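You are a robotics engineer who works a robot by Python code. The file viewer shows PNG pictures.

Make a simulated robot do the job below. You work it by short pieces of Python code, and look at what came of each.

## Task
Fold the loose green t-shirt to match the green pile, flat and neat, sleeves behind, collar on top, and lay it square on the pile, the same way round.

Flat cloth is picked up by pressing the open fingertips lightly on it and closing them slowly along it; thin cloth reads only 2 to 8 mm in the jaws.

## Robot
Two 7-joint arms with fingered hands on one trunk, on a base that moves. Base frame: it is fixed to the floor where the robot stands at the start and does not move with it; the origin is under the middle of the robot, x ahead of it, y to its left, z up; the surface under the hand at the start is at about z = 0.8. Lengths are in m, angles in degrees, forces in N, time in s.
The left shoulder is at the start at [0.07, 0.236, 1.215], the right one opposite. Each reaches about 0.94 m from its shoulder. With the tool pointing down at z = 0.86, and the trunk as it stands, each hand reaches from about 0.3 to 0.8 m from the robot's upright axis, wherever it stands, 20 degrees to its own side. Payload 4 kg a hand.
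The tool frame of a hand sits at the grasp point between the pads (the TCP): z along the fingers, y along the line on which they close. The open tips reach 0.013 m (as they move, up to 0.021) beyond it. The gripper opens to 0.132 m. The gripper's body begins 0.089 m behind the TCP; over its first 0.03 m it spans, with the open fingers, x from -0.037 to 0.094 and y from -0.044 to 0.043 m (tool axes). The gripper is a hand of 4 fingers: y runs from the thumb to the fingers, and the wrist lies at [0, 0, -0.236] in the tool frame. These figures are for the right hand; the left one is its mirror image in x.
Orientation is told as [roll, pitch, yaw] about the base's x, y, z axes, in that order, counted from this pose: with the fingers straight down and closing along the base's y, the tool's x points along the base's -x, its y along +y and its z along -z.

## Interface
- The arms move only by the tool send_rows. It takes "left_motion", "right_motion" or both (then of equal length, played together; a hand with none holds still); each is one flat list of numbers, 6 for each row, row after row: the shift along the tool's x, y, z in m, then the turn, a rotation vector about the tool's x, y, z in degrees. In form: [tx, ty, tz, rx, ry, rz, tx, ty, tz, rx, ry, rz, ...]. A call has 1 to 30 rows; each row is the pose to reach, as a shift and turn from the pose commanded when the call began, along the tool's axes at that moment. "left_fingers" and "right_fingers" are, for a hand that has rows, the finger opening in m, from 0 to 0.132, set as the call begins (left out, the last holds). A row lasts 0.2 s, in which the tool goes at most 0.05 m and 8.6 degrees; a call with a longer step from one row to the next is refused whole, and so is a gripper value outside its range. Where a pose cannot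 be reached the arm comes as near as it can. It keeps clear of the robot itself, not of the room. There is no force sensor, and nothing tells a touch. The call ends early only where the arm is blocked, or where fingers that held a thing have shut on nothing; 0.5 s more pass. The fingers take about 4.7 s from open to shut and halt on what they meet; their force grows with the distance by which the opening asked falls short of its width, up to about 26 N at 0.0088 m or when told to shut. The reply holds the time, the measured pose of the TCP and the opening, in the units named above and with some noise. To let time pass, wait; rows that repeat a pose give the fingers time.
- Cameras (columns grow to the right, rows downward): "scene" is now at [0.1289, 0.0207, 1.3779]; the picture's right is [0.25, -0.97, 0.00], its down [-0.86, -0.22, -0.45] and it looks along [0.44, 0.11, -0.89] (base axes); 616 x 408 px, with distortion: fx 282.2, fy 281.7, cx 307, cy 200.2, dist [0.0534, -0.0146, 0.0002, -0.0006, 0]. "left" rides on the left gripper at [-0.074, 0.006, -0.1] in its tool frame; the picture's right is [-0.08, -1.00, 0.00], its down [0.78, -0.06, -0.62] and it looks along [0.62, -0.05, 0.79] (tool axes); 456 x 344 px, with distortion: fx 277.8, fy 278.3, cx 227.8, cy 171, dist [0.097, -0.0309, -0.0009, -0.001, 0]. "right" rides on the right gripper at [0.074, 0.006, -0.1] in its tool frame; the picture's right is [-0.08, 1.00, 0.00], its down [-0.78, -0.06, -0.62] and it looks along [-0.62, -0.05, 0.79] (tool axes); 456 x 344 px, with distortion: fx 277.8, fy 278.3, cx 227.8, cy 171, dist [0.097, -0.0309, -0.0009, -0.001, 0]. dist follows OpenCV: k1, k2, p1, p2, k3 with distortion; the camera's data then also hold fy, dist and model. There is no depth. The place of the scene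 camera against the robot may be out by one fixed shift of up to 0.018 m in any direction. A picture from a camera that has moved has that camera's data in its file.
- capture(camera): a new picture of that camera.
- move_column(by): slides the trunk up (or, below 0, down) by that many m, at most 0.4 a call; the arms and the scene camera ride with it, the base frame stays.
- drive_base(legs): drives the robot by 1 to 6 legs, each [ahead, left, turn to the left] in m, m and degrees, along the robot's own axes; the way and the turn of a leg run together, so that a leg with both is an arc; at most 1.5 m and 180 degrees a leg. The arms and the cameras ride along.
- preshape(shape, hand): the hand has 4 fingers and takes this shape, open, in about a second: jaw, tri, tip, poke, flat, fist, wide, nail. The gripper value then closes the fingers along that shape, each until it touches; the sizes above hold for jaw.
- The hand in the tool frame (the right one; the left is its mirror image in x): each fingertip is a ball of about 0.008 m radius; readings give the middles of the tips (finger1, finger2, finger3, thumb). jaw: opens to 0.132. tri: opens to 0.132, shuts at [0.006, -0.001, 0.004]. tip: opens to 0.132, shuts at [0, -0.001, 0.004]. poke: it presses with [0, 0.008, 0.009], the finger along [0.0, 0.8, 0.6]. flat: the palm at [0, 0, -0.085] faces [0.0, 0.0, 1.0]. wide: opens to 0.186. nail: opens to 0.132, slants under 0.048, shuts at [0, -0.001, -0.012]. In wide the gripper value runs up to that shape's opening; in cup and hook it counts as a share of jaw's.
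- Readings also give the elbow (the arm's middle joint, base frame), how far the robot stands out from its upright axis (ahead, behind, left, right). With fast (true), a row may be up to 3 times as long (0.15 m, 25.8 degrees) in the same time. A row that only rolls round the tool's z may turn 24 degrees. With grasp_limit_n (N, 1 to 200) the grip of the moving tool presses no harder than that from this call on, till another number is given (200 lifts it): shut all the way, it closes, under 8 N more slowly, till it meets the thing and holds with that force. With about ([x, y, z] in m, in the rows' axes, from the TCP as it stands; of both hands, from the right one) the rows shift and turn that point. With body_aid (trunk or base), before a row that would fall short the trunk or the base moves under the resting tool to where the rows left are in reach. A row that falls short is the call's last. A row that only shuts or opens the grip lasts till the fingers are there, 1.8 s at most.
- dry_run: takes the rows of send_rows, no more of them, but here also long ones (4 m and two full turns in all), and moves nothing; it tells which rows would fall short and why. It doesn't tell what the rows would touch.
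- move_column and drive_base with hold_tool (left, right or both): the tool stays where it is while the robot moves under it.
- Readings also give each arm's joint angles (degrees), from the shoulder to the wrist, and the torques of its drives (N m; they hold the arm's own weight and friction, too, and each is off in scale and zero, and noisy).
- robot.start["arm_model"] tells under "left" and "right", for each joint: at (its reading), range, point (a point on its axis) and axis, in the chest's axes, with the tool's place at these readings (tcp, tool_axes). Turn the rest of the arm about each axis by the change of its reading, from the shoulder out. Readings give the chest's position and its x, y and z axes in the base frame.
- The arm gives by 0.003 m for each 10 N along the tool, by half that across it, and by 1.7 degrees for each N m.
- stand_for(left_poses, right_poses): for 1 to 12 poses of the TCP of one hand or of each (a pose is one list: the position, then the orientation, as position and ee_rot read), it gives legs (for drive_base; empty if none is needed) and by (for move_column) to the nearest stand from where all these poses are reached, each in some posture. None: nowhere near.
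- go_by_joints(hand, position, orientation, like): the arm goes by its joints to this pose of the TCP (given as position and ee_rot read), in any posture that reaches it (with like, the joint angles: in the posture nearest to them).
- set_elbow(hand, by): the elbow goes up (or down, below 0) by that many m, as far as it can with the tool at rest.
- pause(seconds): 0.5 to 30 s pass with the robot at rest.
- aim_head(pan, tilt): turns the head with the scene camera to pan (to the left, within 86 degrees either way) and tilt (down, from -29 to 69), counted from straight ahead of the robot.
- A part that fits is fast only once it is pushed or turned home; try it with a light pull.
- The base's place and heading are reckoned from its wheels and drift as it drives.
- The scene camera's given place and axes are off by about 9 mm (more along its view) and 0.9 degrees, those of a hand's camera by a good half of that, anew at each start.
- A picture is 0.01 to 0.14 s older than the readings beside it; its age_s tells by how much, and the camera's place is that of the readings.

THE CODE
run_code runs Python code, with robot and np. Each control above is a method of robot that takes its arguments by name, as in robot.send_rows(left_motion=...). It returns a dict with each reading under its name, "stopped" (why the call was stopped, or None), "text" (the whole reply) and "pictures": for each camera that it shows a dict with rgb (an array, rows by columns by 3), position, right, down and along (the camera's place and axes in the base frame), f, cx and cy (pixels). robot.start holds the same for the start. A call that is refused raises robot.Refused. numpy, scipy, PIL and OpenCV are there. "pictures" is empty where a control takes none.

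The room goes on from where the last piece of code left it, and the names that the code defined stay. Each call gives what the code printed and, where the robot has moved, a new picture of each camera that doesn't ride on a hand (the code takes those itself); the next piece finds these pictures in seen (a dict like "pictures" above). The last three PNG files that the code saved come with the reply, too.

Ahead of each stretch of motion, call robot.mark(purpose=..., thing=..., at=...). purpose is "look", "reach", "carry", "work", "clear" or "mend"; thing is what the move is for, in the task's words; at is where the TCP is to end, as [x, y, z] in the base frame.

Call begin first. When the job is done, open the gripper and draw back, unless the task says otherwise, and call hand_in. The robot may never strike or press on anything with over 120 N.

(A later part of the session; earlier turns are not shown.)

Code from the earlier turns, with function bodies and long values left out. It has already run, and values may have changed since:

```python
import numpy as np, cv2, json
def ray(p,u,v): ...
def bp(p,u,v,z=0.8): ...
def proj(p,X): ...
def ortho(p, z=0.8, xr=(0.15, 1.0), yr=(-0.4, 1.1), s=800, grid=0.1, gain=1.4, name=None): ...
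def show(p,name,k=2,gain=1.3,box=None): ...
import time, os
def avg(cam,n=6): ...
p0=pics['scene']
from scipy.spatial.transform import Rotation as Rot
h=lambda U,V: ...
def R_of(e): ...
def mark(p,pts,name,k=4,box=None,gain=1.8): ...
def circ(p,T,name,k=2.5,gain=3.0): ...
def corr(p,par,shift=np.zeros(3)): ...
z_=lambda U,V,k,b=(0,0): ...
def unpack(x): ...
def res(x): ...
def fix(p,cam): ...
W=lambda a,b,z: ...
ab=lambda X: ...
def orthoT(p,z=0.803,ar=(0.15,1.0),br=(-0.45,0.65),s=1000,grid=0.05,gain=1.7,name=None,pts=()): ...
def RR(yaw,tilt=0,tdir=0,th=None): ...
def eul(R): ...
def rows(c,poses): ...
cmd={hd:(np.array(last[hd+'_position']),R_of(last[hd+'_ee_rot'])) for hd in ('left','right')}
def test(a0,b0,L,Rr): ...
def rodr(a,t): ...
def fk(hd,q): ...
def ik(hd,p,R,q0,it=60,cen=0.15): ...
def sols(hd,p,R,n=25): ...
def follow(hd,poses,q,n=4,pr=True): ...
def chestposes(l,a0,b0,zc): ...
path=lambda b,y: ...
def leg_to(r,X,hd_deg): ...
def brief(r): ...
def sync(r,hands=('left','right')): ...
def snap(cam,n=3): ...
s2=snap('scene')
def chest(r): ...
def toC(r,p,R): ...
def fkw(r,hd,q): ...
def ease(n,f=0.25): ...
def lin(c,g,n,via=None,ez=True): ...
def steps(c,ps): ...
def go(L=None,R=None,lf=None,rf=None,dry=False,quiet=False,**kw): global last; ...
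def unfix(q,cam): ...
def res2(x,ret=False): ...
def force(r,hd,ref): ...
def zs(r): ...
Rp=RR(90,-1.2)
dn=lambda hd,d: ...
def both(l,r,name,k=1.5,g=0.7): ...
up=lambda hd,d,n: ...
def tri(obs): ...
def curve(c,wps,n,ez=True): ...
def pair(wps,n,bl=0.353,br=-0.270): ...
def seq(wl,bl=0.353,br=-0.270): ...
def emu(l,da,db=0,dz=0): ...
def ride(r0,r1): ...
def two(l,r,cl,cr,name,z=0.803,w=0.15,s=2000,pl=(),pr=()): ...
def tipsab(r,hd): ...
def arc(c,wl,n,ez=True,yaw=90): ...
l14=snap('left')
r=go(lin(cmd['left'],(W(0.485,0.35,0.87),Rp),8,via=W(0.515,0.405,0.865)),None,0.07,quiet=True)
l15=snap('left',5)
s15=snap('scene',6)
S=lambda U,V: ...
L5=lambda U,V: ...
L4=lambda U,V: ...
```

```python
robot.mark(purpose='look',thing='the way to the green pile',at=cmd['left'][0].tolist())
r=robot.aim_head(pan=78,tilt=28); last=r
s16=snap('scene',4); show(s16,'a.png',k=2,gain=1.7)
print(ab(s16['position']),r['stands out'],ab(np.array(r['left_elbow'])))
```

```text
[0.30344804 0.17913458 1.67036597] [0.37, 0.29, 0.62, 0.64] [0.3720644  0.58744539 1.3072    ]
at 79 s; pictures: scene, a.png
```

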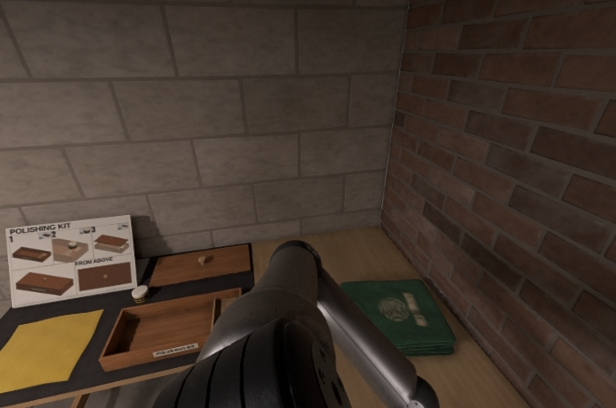

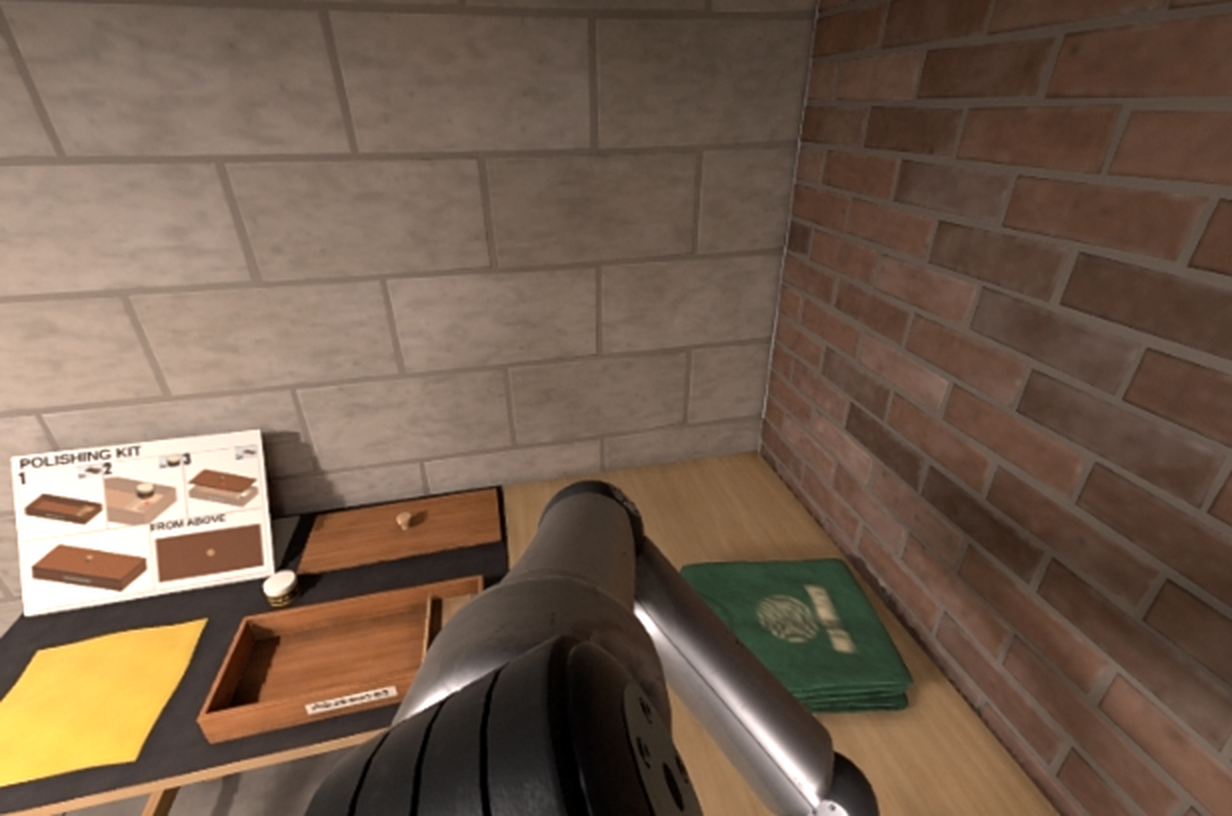

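```python
orthoT(s16,z=0.80,ar=(-0.7,1.05),br=(0.4,1.6),s=700,grid=0.1,name='a.png')
orthoT(s16,z=0.855,ar=(0.45,1.0),br=(0.55,1.1),s=1800,grid=0.05,name='b.png',gain=2.2)
```

```text
at 79 s; pictures: a.png, b.png
```

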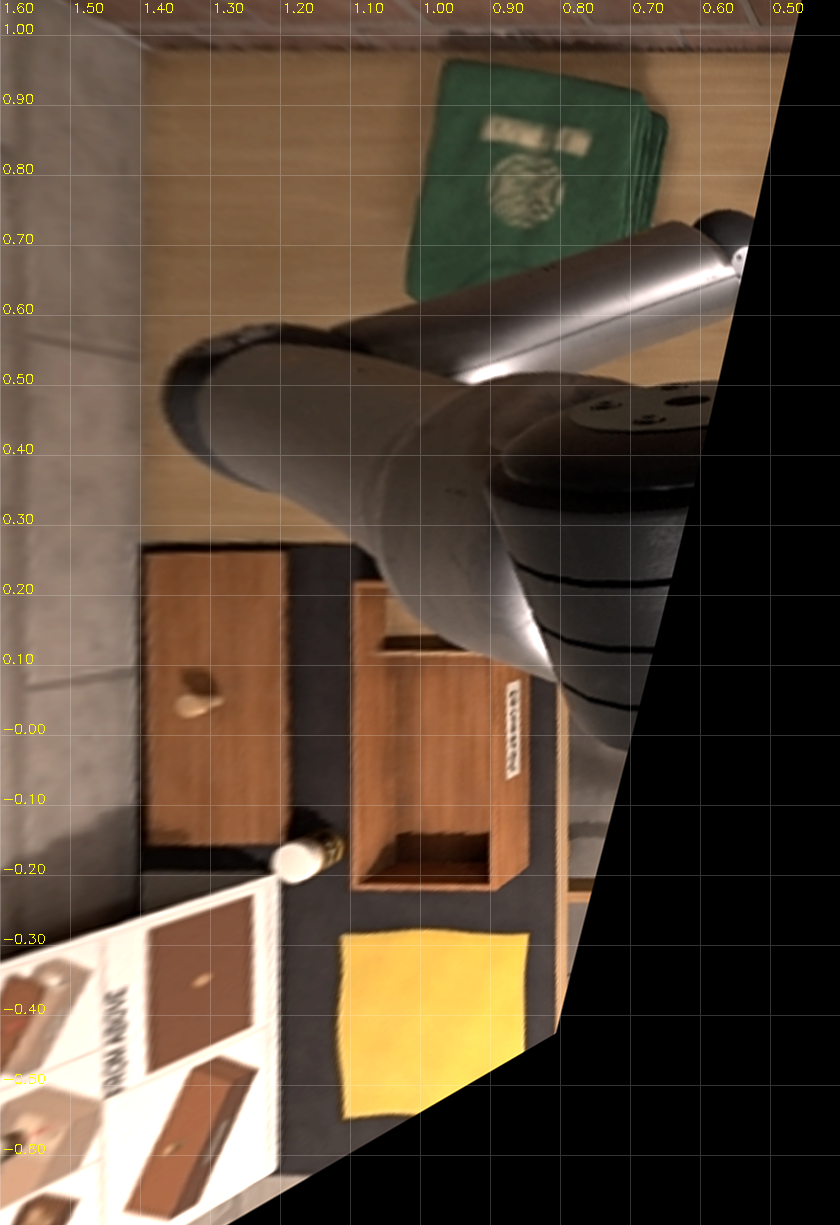

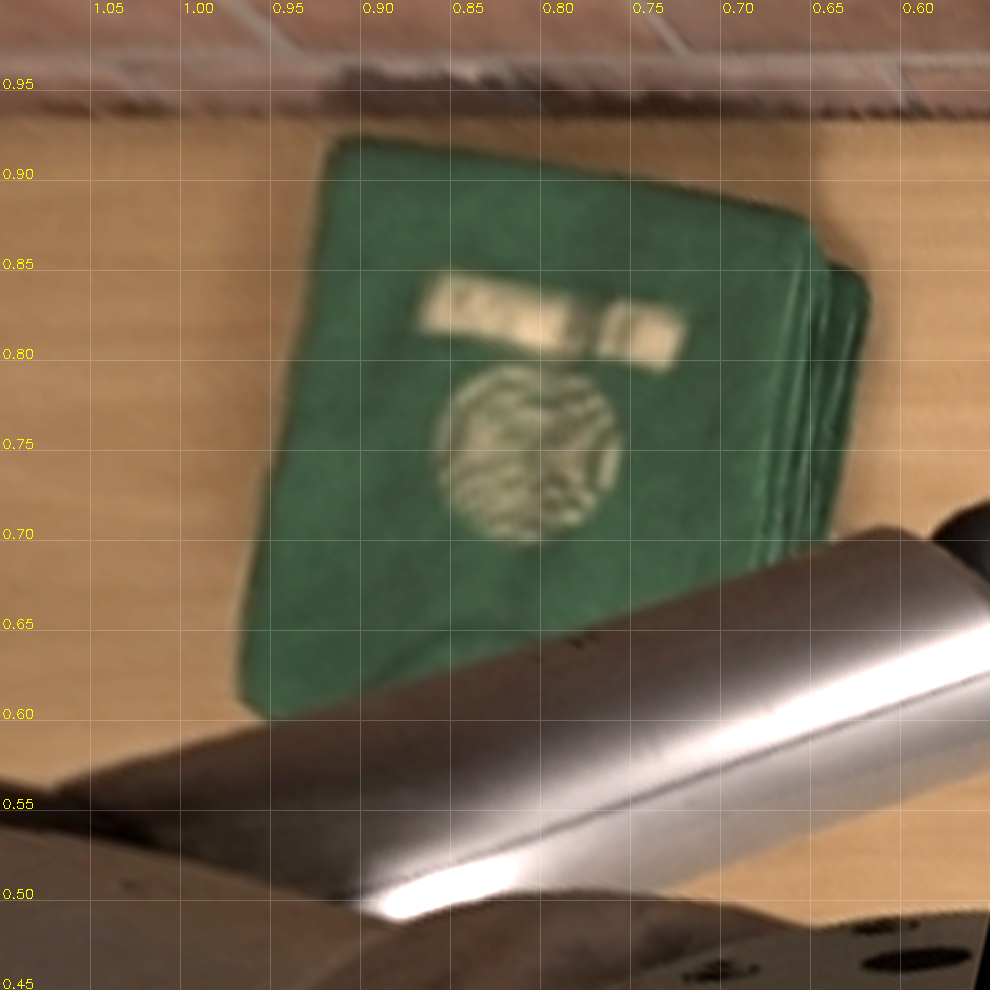

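```python
r=robot.aim_head(pan=8,tilt=66); last=r
robot.mark(purpose='mend',thing='loose green t-shirt (smooth the curled sleeve)',at=W(0.437,0.30,0.823).tolist())
L=lin(cmd['left'],(W(0.481,0.212,0.838),RR(200)),16,via=W(0.49,0.2,0.89))
L2=curve(L[-1],[(W(0.474,0.226,0.8245),RR(200)),(W(0.455,0.265,0.8225),RR(200)),(W(0.438,0.30,0.8225),RR(200))],12)
d=go(L+L2,None,dry=True); assert 'would fall short' not in d['text']
r=go(L,None,0.013,quiet=True); zs(r); print(r['left_joint angles'])
l17=snap('left'); show(l17,'a.png',k=2.5,gain=2.2)
s17=snap('scene'); orthoT(s17,z=0.815,name='c.png',ar=(0.3,0.7),br=(0.0,0.5),s=2600,gain=2.2,pts=tipsab(r,'left'))
```

```text
[(np.float64(0.0177861298803061), np.float64(8.000319958863866))]
every row is in reach

  left cmd z 0.838 err [-0.5  0.5  0.3] gap 0.0131 tips y [ 0.0151  0.0139  0.014  -0.0163] z [0.006  0.0042 0.0058 0.003 ] tq [6.74, 4.52, 4.02, 5.61]
  right cmd z 0.9 err [-2.1 -0.5  0.5] gap 0.0453 tips y [ 0.0301  0.0313  0.0298 -0.0323] z [0.0052 0.0047 0.0053 0.0043] tq [5.08, 7.26, 2.77, 5.41]
[23.2, 43.2, -73.2, 112.6, -71.2, -53.7, 72.1]
at 85 s; pictures: scene, a.png, c.png
```

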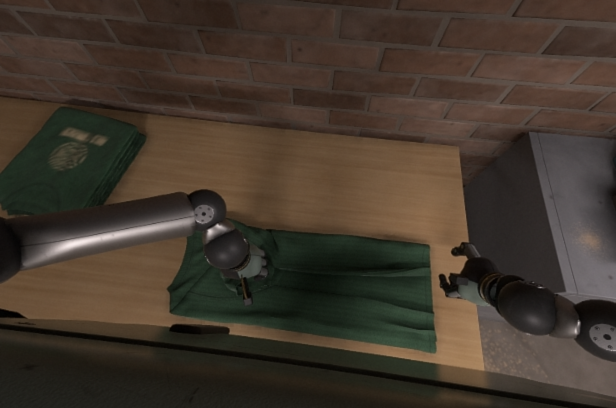

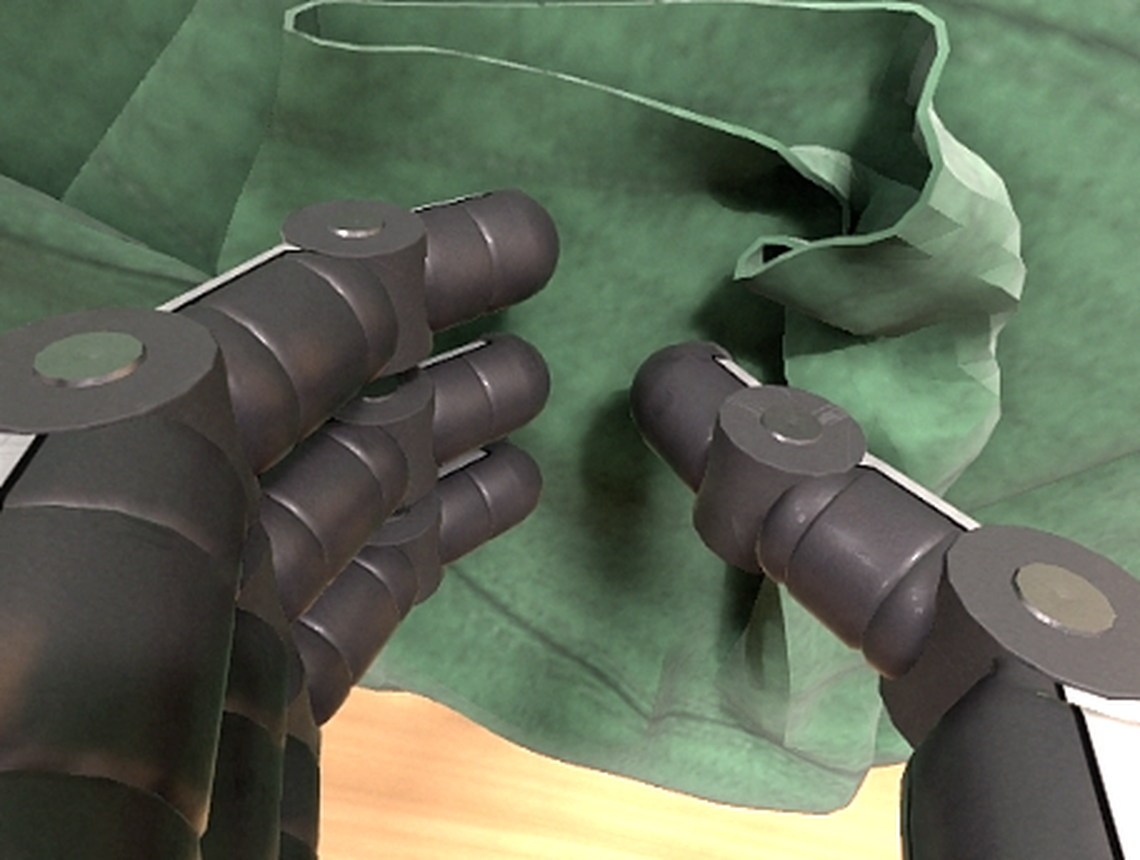

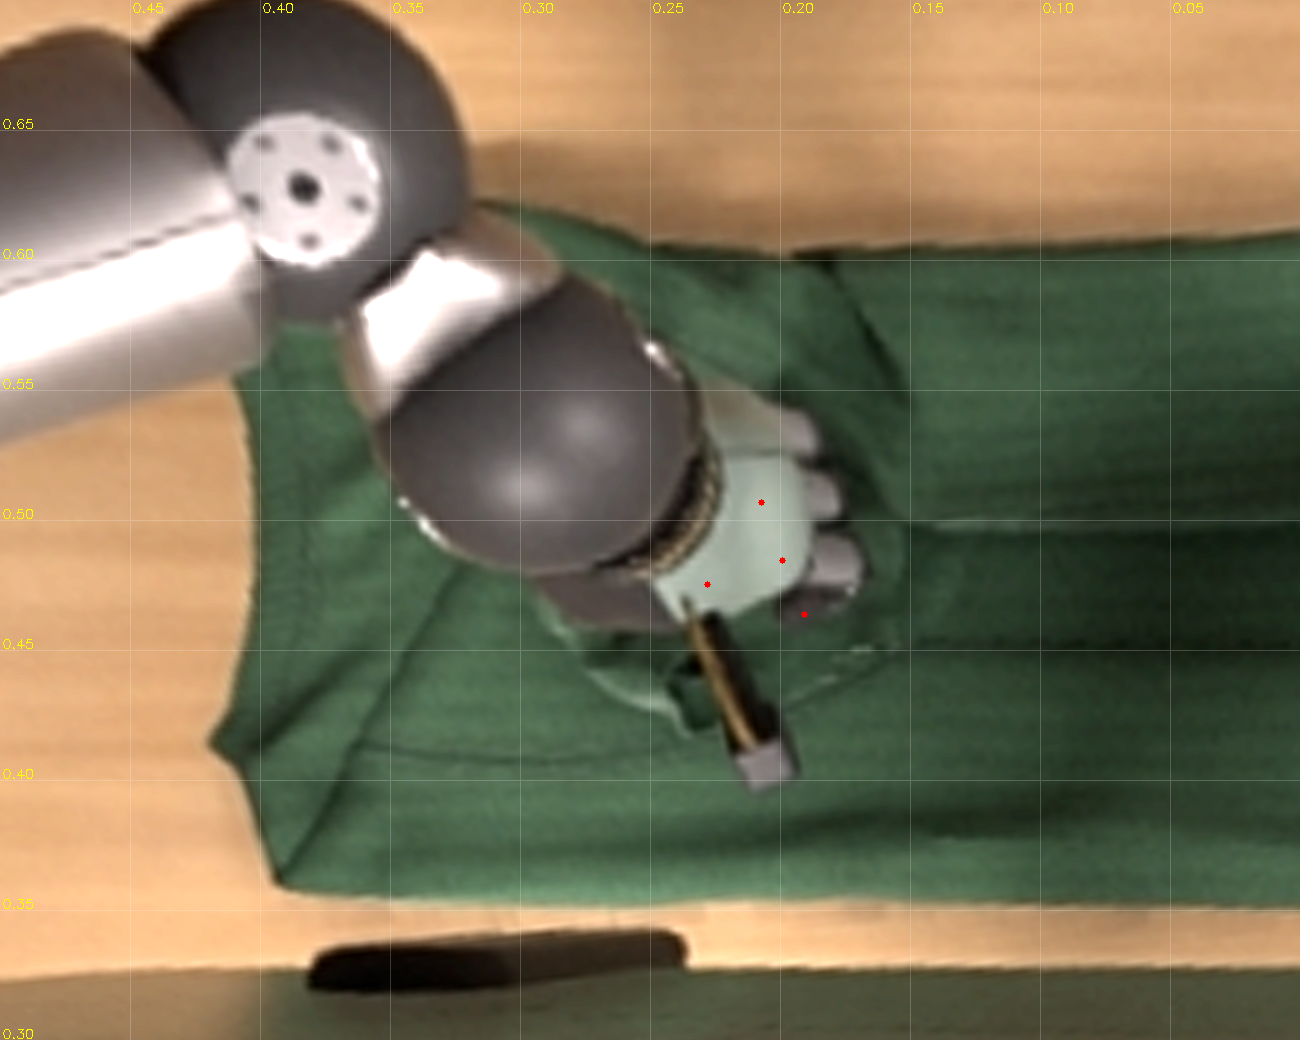

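```python
L2=curve(cmd['left'],[(W(0.475,0.222,0.825),RR(200)),(W(0.458,0.265,0.8225),RR(200)),(W(0.437,0.315,0.8225),RR(200)),(W(0.432,0.328,0.835),RR(198)),(W(0.43,0.325,0.865),RR(192))],17)
r=go(L2,None,quiet=True); zs(r)
l17=snap('left'); show(l17,'a.png',k=2.5,gain=2.2)
s17=snap('scene'); orthoT(s17,z=0.81,name='c.png',ar=(0.3,0.8),br=(-0.4,0.5),s=1600,gain=2.0)
```

```text
left cmd z 0.865 err [ 0.3  0.9 -0.1] gap 0.0131 tips y [ 0.0151  0.0139  0.015  -0.0163] z [0.006  0.0042 0.0041 0.003 ] tq [4.95, 8.67, 3.56, 5.42]
  right cmd z 0.9 err [-2.2 -0.   0.6] gap 0.0453 tips y [ 0.0301  0.0313  0.0298 -0.0323] z [0.0052 0.0047 0.0053 0.0043] tq [4.97, 8.97, 3.06, 5.46]
at 88 s; pictures: scene, a.png, c.png
```

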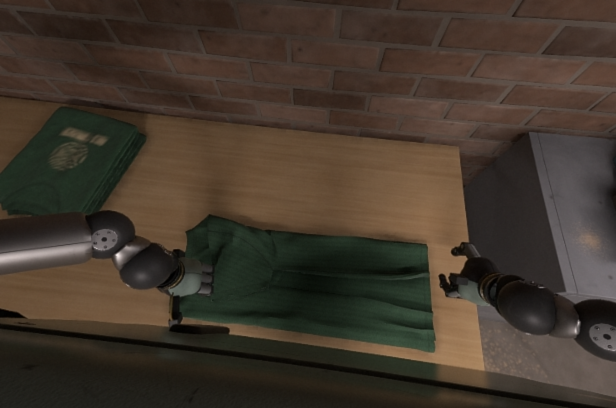

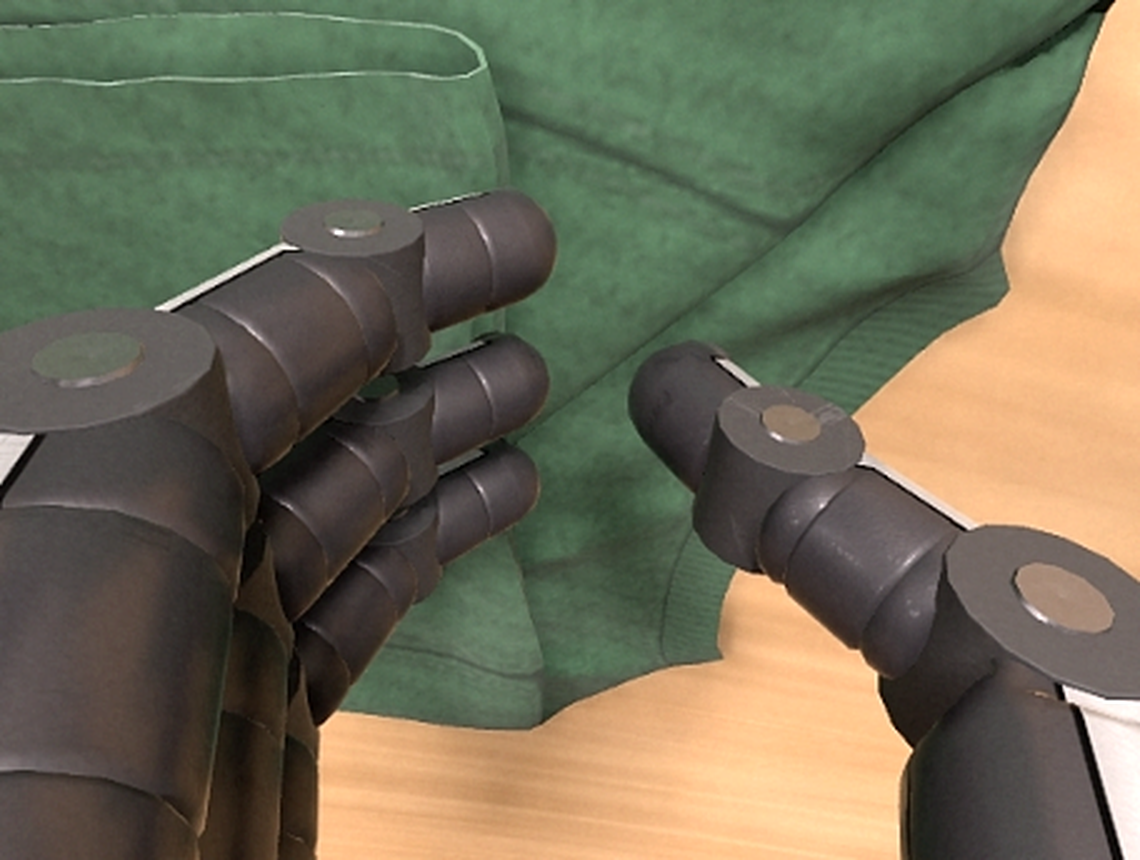

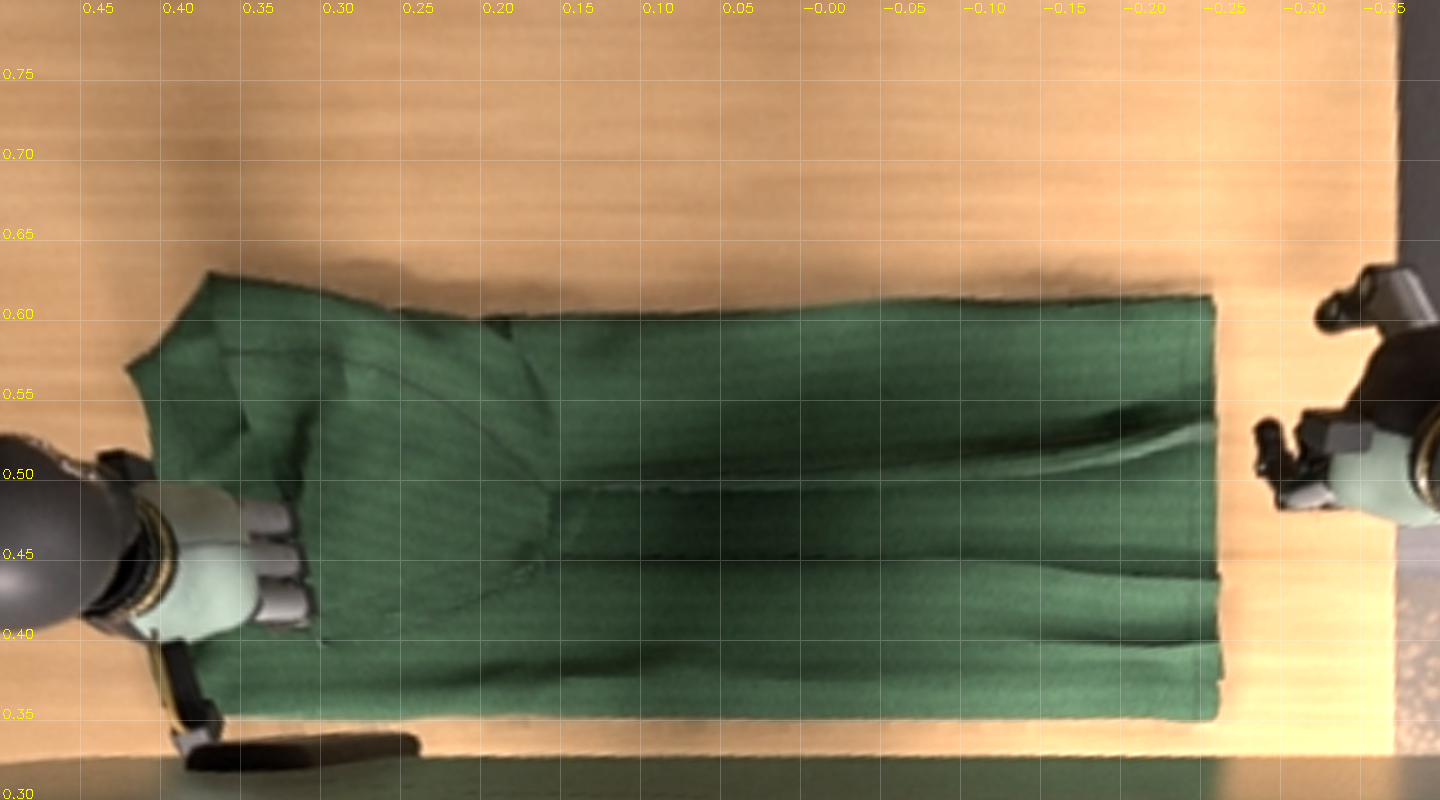

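```python
for y in (270,90):
    d=robot.dry_run(left_motion=rows(cmd['left'],[(W(0.47,0.2,0.88),RR((192+y)/2)),(W(0.508,0.09,0.85),RR(y)),(W(0.508,0.09,0.812),RR(y)),(W(0.53,0.09,0.812),RR(y))])); print(y,d['text'].split('left fingertips')[0][:400])
def cp(l,a0,b0,hd,zc):
    out=[]
    for a,b,z,yaw,t,td in l:
        Rz=Rot.from_euler('z',-hd,degrees=True).as_matrix()
        out.append((Rz@np.array([a-a0,b-b0,z-zc]),Rz@RR(yaw,t,td,0)))
    return out
def chain(hand,segs,q,pr=True):
    ps=[]
    for l,st in segs: ps+=cp(l,*st)
    return follow(hand,ps,q,pr=pr)
for S1,S2 in [((0.04,-0.08,0,1.3),(0.04,0.30,0,1.3)),((0.10,-0.04,0,1.45),(0.12,0.32,15,1.45))]:
  for hand,a in (('left',0.375),('right',0.59)):
    print(S1,S2,hand)
    chain(hand,[([(a,-0.24,0.812,180,0,0),(a,-0.12,1.05,180,0,0)],S1),([(a,0.24,1.05,180,0,0),(a,0.37,0.83,180,0,0)],S2)],[60,40,-90,90,-70,-20,60 if hand=='left' else -130])
```

```text
270 every row is in reach

90 every row is in reach

(0.04, -0.08, 0, 1.3) (0.04, 0.3, 0, 1.3) left
    [  74.  -17. -108.   81.  -74.  -12.   98.] 0.0 [ 0.38  0.11 -0.09]
    [ 119.    4. -104.  122.  -64.   19.  119.] 0.0 [0.37 0.23 0.17]
    [ 120.    0. -104.  119.  -63.   20.  119.] 0.0 [0.37 0.21 0.17]
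    [  84.   19. -117.  120.  -67.  -18.   98.] 0.0 [ 0.4   0.32 -0.04]
(0.04, -0.08, 0, 1.3) (0.04, 0.3, 0, 1.3) right
    [  79.   26. -106.   79.  -68.   -6. -126.] 0.0 [ 0.38 -0.36 -0.07]
    [ 115.   10. -118.   88.  -68.   26. -103.] 0.0 [ 0.39 -0.27  0.14]
    [ 116.   12. -119.   90.  -67.   26. -104.] 0.0 [ 0.38 -0.29  0.14]
    [  83.  -10. -115.   54.  -67.    8. -112.] 0.0 [ 0.4  -0.15 -0.05]
(0.1, -0.04, 0, 1.45) (0.12, 0.32, 15, 1.45) left
    [ 37. -20. -90.  50. -66. -49.  60.] 0.0 [ 0.25  0.08 -0.25]
    [  95.  -10. -111.  115.  -68.   -4.  123.] 0.0 [0.4  0.15 0.02]
    [  93.  -22. -108.  108.  -70.   -3.  115.] 0.004 [0.38 0.08 0.01]
    [  53.    6. -112.   95.  -67.  -38.   72.] 0.0 [ 0.34  0.24 -0.22]
(0.1, -0.04, 0, 1.45) (0.12, 0.32, 15, 1.45) right
    [  60.   29. -103.   72.  -55.  -16. -139.] 0.0 [ 0.34 -0.38 -0.16]
    [  95.   20. -113.   99.  -68.    1. -102.] 0.0 [ 0.4  -0.33  0.02]
    [  95.   42. -114.  117.  -70.   -5.  -92.] 0.0 [ 0.34 -0.45  0.01]
    [  62.   15. -105.   73.  -60.  -19. -109.] 0.0 [ 0.37 -0.3  -0.17]
at 88 s; pictures: scene
```

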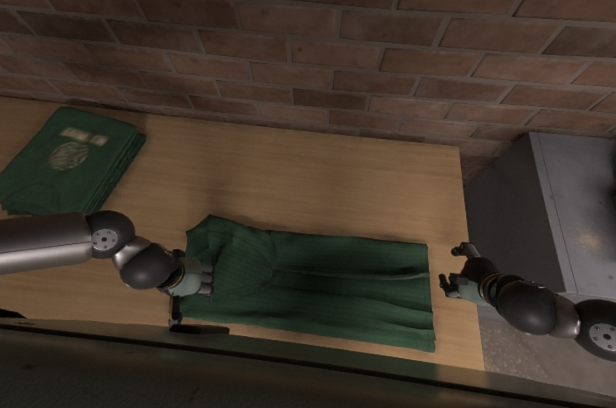

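```python
robot.mark(purpose='mend',thing='loose green t-shirt (widen the second fold)',at=W(0.53,0.10,0.812).tolist())
Rs=RR(270,1.8)
L=lin(cmd['left'],(W(0.509,0.10,0.835),Rs),13,via=W(0.50,0.12,0.885))
r=go(L,None,0.06,quiet=True); zs(r); print(r['left_joint angles'])
r=go(lin(cmd['left'],(W(0.509,0.10,0.8115),Rs),4),None,quiet=True); zs(r)
l18=snap('left'); show(l18,'a.png',k=2.5,gain=2.2)
```

```text
left cmd z 0.835 err [-0.6  0.4 -0.3] gap 0.0596 tips y [ 0.0385  0.0381  0.0383 -0.04  ] z [0.0063 0.0057 0.0053 0.003 ] tq [10.16, -0.3, 5.13, 4.88]
  right cmd z 0.9 err [-2.3 -0.7  0.4] gap 0.0453 tips y [ 0.0301  0.0313  0.0298 -0.0323] z [0.0052 0.0047 0.0053 0.0043] tq [6.11, 8.4, 3.35, 5.68]
[41.4, 23.4, -93.5, 102.0, -73.1, -49.7, 162.1]
  left cmd z 0.8115 err [-0.7  0.2  4.3] gap 0.0598 tips y [ 0.0369  0.0381  0.038  -0.04  ] z [0.0045 0.0057 0.0047 0.003 ] tq [8.21, 0.31, 3.45, 3.59]
  right cmd z 0.9 err [-2.9 -0.7  0.5] gap 0.0453 tips y [ 0.0311  0.0313  0.0298 -0.0323] z [0.0053 0.0047 0.0053 0.0043] tq [5.59, 7.55, 3.28, 4.99]
at 93 s; pictures: scene, a.png
```

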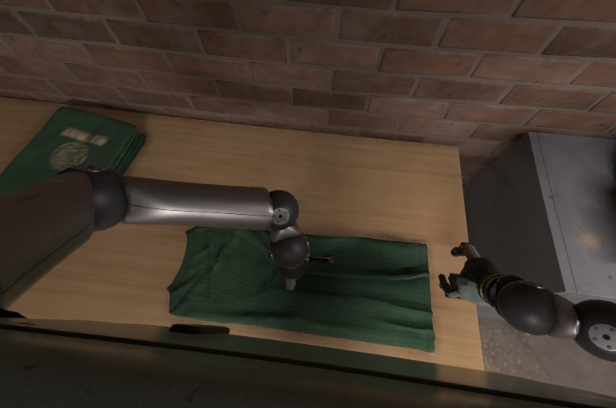

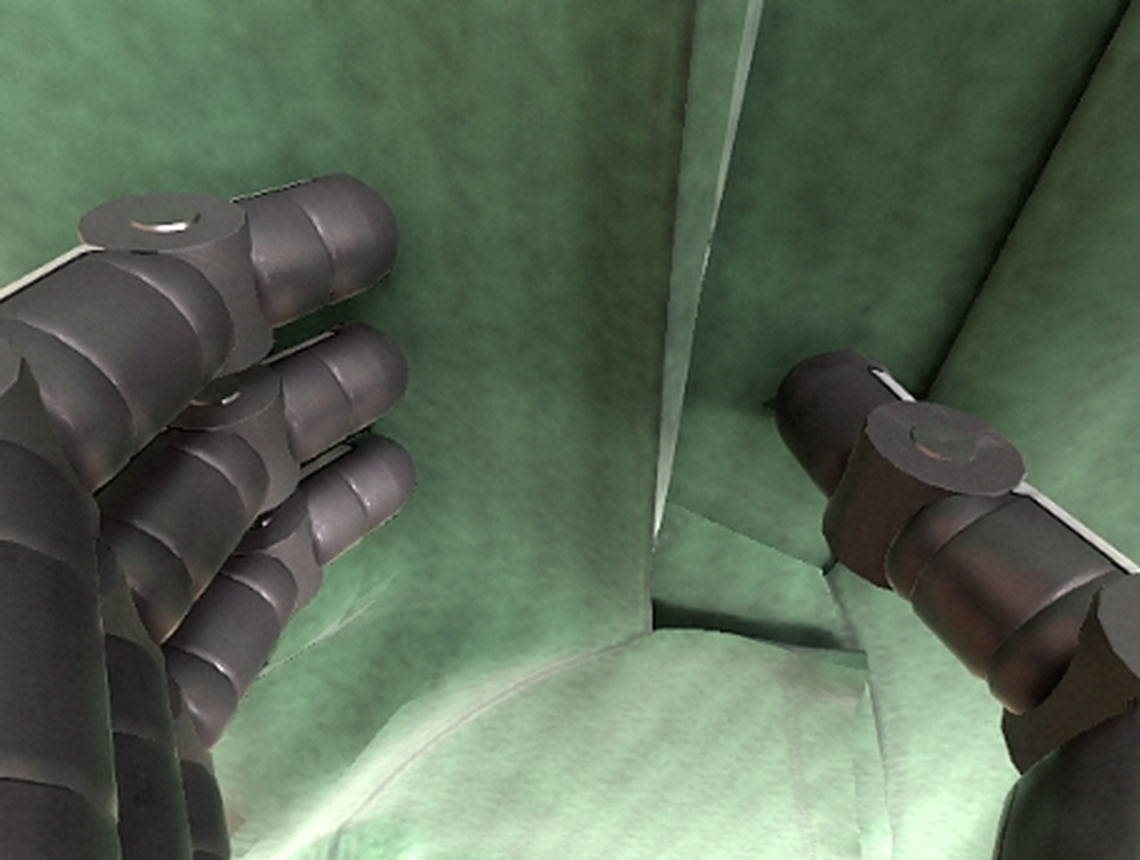

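```python
L=[(W(0.509+0.021*min(1,(i+0.7)/7),0.10,0.8138),Rs) for i in range(1,8)]
r=go(L,None,0.102,quiet=True); zs(r)
l18=snap('left'); show(l18,'a.png',k=2.5,gain=2.2)
s18=snap('scene'); orthoT(s18,z=0.808,name='c.png',ar=(0.3,0.8),br=(-0.4,0.5),s=1600,gain=2.0)
```

```text
left cmd z 0.8138 err [ 0.1 -0.8  3.3] gap 0.0936 tips y [ 0.0513  0.049   0.0489 -0.0344] z [0.0073 0.0066 0.0067 0.0041] tq [8.1, 1.1, 3.08, 3.72]
  right cmd z 0.9 err [-2.  -0.8  0.3] gap 0.0453 tips y [ 0.0302  0.0313  0.0298 -0.0323] z [0.0058 0.0047 0.0053 0.0043] tq [5.83, 7.96, 3.02, 5.52]
at 96 s; pictures: scene, a.png, c.png
```

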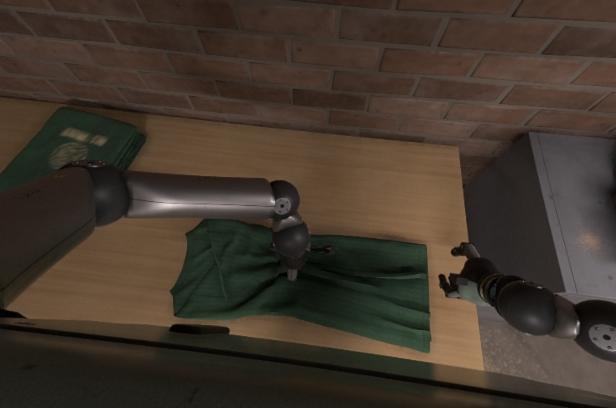

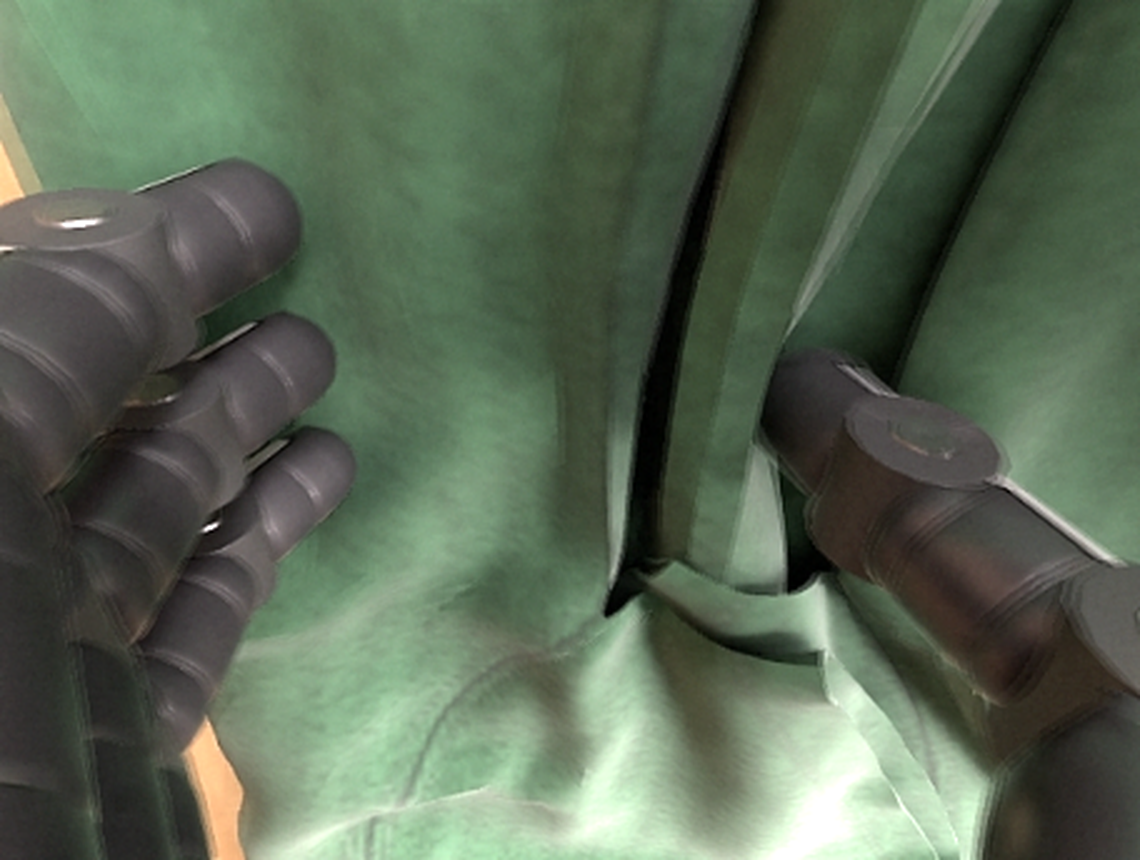

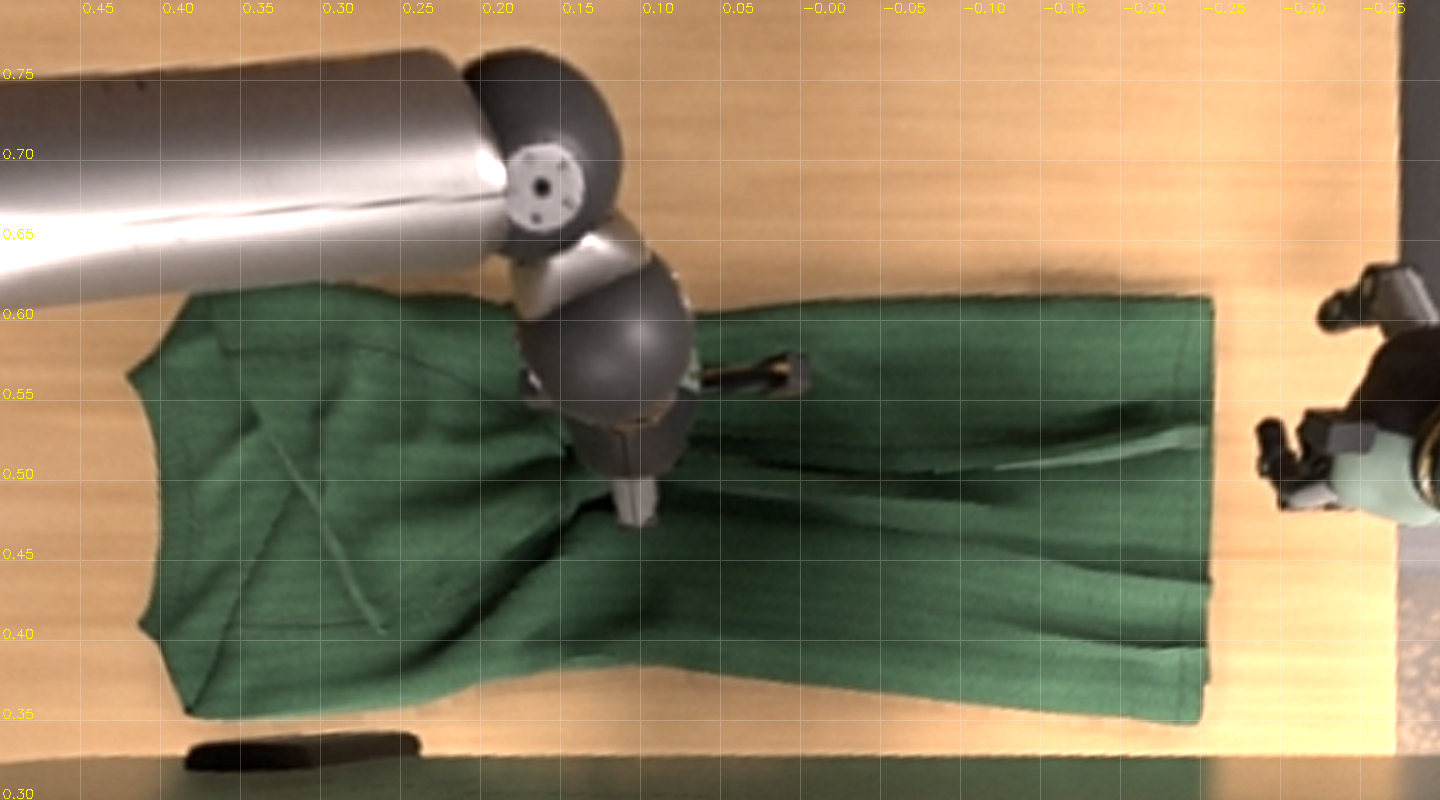

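```python
time.sleep(1.0)
l18=snap('left'); show(l18,'a.png',k=2.5,gain=2.2)
s18=snap('scene'); orthoT(s18,z=0.808,name='c.png',ar=(0.3,0.8),br=(-0.4,0.5),s=1600,gain=2.0)
r18=snap('right'); show(r18,'b.png',k=2.5,gain=2.2)
```

```text
at 96 s; pictures: a.png, c.png, b.png
```

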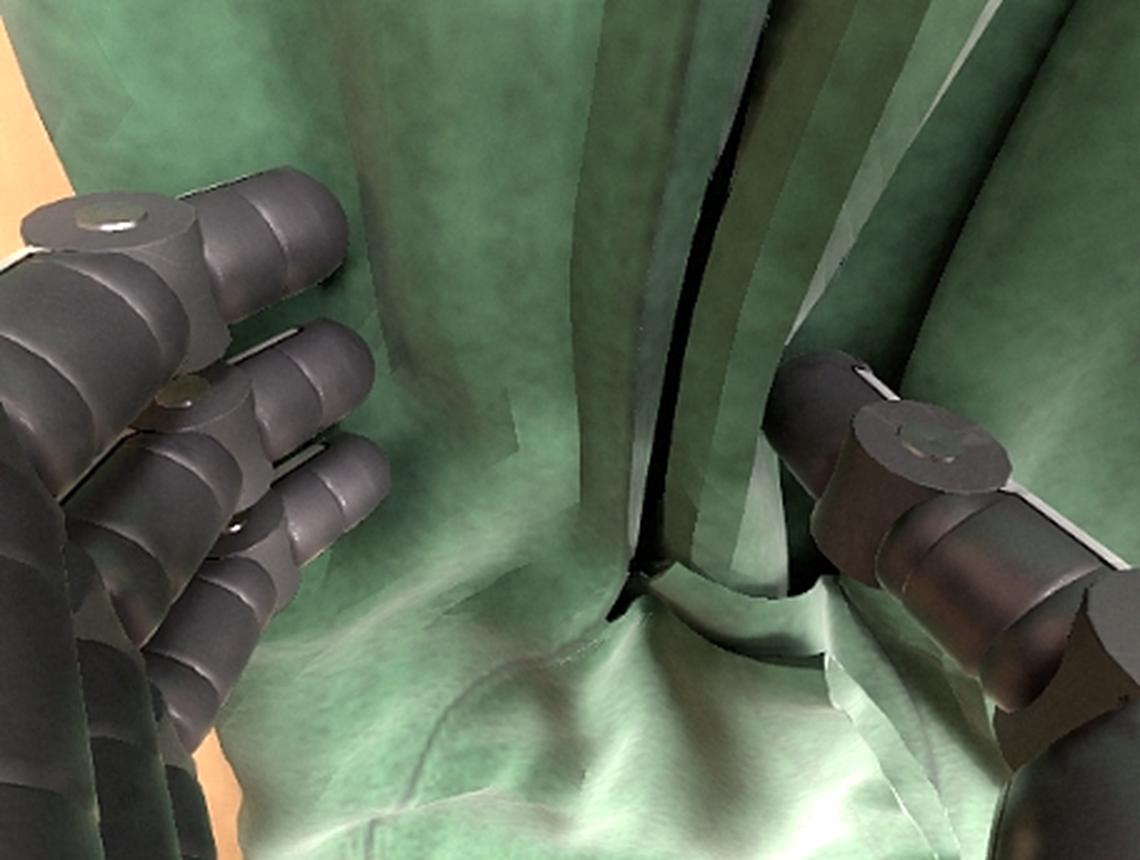

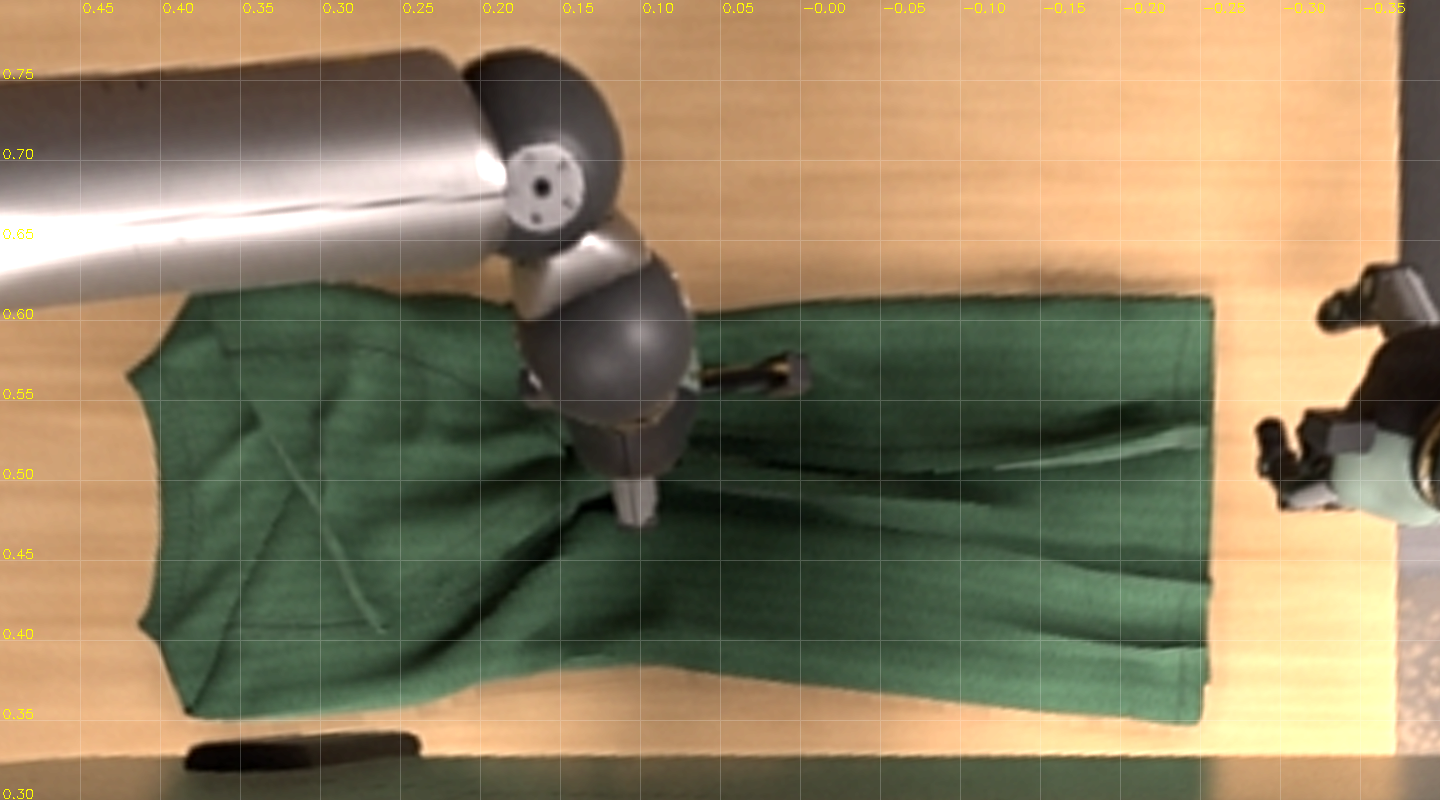

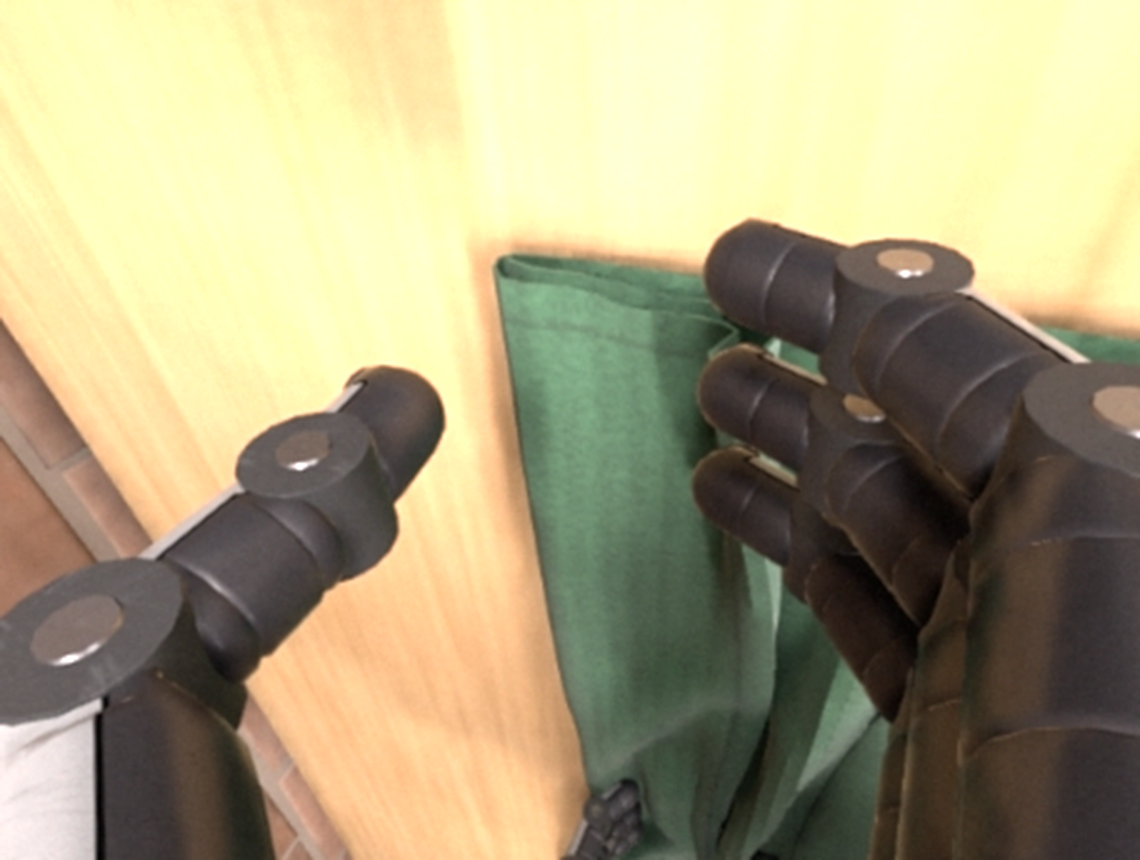

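```python
PY=-8.6
for zc in (1.33,):
  S1=(0.08,-0.06,0,zc); S2=(0.08,0.33,5,zc)
  for S3 in ((0.20,0.48,22,zc),(0.20,0.48,32,zc)):
    for hand,a,st,en in (('left',0.378,(0.913,0.90),(0.635,0.94)),('right',0.59,(0.88,0.674),(0.60,0.716))):
      print(S3,hand)
      chain(hand,[([(a,0.09,0.812,180,0,0),(a,-0.24,0.812,180,0,0),(a,-0.10,1.05,180,0,0)],S1),([(a,0.29,1.05,180,0,0),(a,0.37,0.812,180,0,0),(a,0.37,1.22,180,0,0)],S2),
        ([(*st,1.22,90+PY,35,PY),((st[0]+en[0])/2,(st[1]+en[1])/2,1.03,90+PY,38,PY),(*en,0.885,90+PY,42,PY)],S3)],[60,40,-90,90,-70,-20,60 if hand=='left' else -130])
```

```text
(0.2, 0.48, 22, 1.33) left
    [  67.   37. -109.  123.  -71.  -33.   83.] 0.0 [ 0.33  0.42 -0.12]
    [  68.  -20. -109.   77.  -75.  -18.   98.] 0.0 [ 0.35  0.09 -0.13]
    [ 116.    1. -104.  127.  -64.   13.  126.] 0.0 [0.38 0.21 0.15]
    [ 116.   -4. -104.  123.  -63.   14.  122.] 0.0 [0.38 0.18 0.15]
    [  75.    8. -117.  112.  -68.  -24.   97.] 0.0 [ 0.4   0.26 -0.1 ]
    [138.  18. -93. 130. -66.  41. 115.] 0.0 [0.3  0.31 0.25]
    [ 111.   16. -111.   49.  -55.   22.  -77.] 0.0 [0.39 0.3  0.11]
    [ 84.  49. -91.  93. -47. -11. -82.] 0.0 [ 0.32  0.47 -0.02]
    [  53.   67.  -85.  106.  -21.  -17. -102.] 0.0 [ 0.2   0.54 -0.1 ]
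(0.2, 0.48, 22, 1.33) right
    [  69.  -22. -101.   28.  -72.   -7. -126.] 0.056 [ 0.35 -0.08 -0.12]
    [  77.   31. -109.   87.  -64.   -9. -124.] 0.0 [ 0.37 -0.39 -0.08]
    [ 113.   13. -115.   97.  -67.   19.  -97.] 0.0 [ 0.39 -0.29  0.12]
    [ 114.   20. -117.  103.  -67.   18.  -94.] 0.0 [ 0.38 -0.33  0.12]
    [  78.    5. -112.   72.  -65.   -4. -106.] 0.0 [ 0.41 -0.24 -0.08]
    [ 134.    5. -118.   89.  -68.   45.  -93.] 0.0 [ 0.33 -0.24  0.23]
    [ 124.   -3. -122.   68.  -77.    9.    6.] 0.0 [ 0.36 -0.2   0.18]
    [ 111.  -12. -124.   89.  -77.   -8.   40.] 0.0 [ 0.38 -0.14  0.1 ]
    [  86.  -22. -129.   79.  -83.  -22.   59.] 0.116 [ 0.38 -0.08 -0.04]
(0.2, 0.48, 32, 1.33) left
    [  67.   37. -109.  123.  -71.  -33.   83.] 0.0 [ 0.33  0.42 -0.12]
    [  68.  -20. -109.   77.  -75.  -18.   98.] 0.0 [ 0.35  0.09 -0.13]
    [ 116.    1. -104.  127.  -64.   13.  126.] 0.0 [0.38 0.21 0.15]
    [ 116.   -4. -104.  123.  -63.   14.  122.] 0.0 [0.38 0.18 0.15]
    [  75.    8. -117.  112.  -68.  -24.   97.] 0.0 [ 0.4   0.26 -0.1 ]
    [138.  18. -93. 130. -66.  41. 115.] 0.0 [0.3  0.31 0.25]
    [ 109.   -7. -129.   26.  -43.   43.  -70.] 0.0 [0.4  0.17 0.09]
    [ 86.  32. -93.  82. -47.  -7. -85.] 0.0 [ 0.38  0.39 -0.02]
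    [  59.   53.  -87.   98.  -26.  -16. -104.] 0.0 [ 0.27  0.49 -0.12]
(0.2, 0.48, 32, 1.33) right
    [  69.  -22. -101.   28.  -72.   -7. -126.] 0.056 [ 0.35 -0.08 -0.12]
    [  77.   31. -109.   87.  -64.   -9. -124.] 0.0 [ 0.37 -0.39 -0.08]
    [ 113.   13. -115.   97.  -67.   19.  -97.] 0.0 [ 0.39 -0.29  0.12]
    [ 114.   20. -117.  103.  -67.   18.  -94.] 0.0 [ 0.38 -0.33  0.12]
    [  78.    5. -112.   72.  -65.   -4. -106.] 0.0 [ 0.41 -0.24 -0.08]
    [ 134.    5. -118.   89.  -68.   45.  -93.] 0.0 [ 0.33 -0.24  0.23]
    [ 128.   11. -127.   82.  -78.    7.   13.] 0.0 [ 0.35 -0.28  0.2 ]
    [ 114.   -3. -129.  100.  -76.   -7.   49.] 0.0 [ 0.39 -0.19  0.12]
    [  91.  -22. -133.   88.  -83.  -15.   69.] 0.042 [ 0.38 -0.09 -0.02]
at 96 s; pictures: none, as the robot has not moved
```

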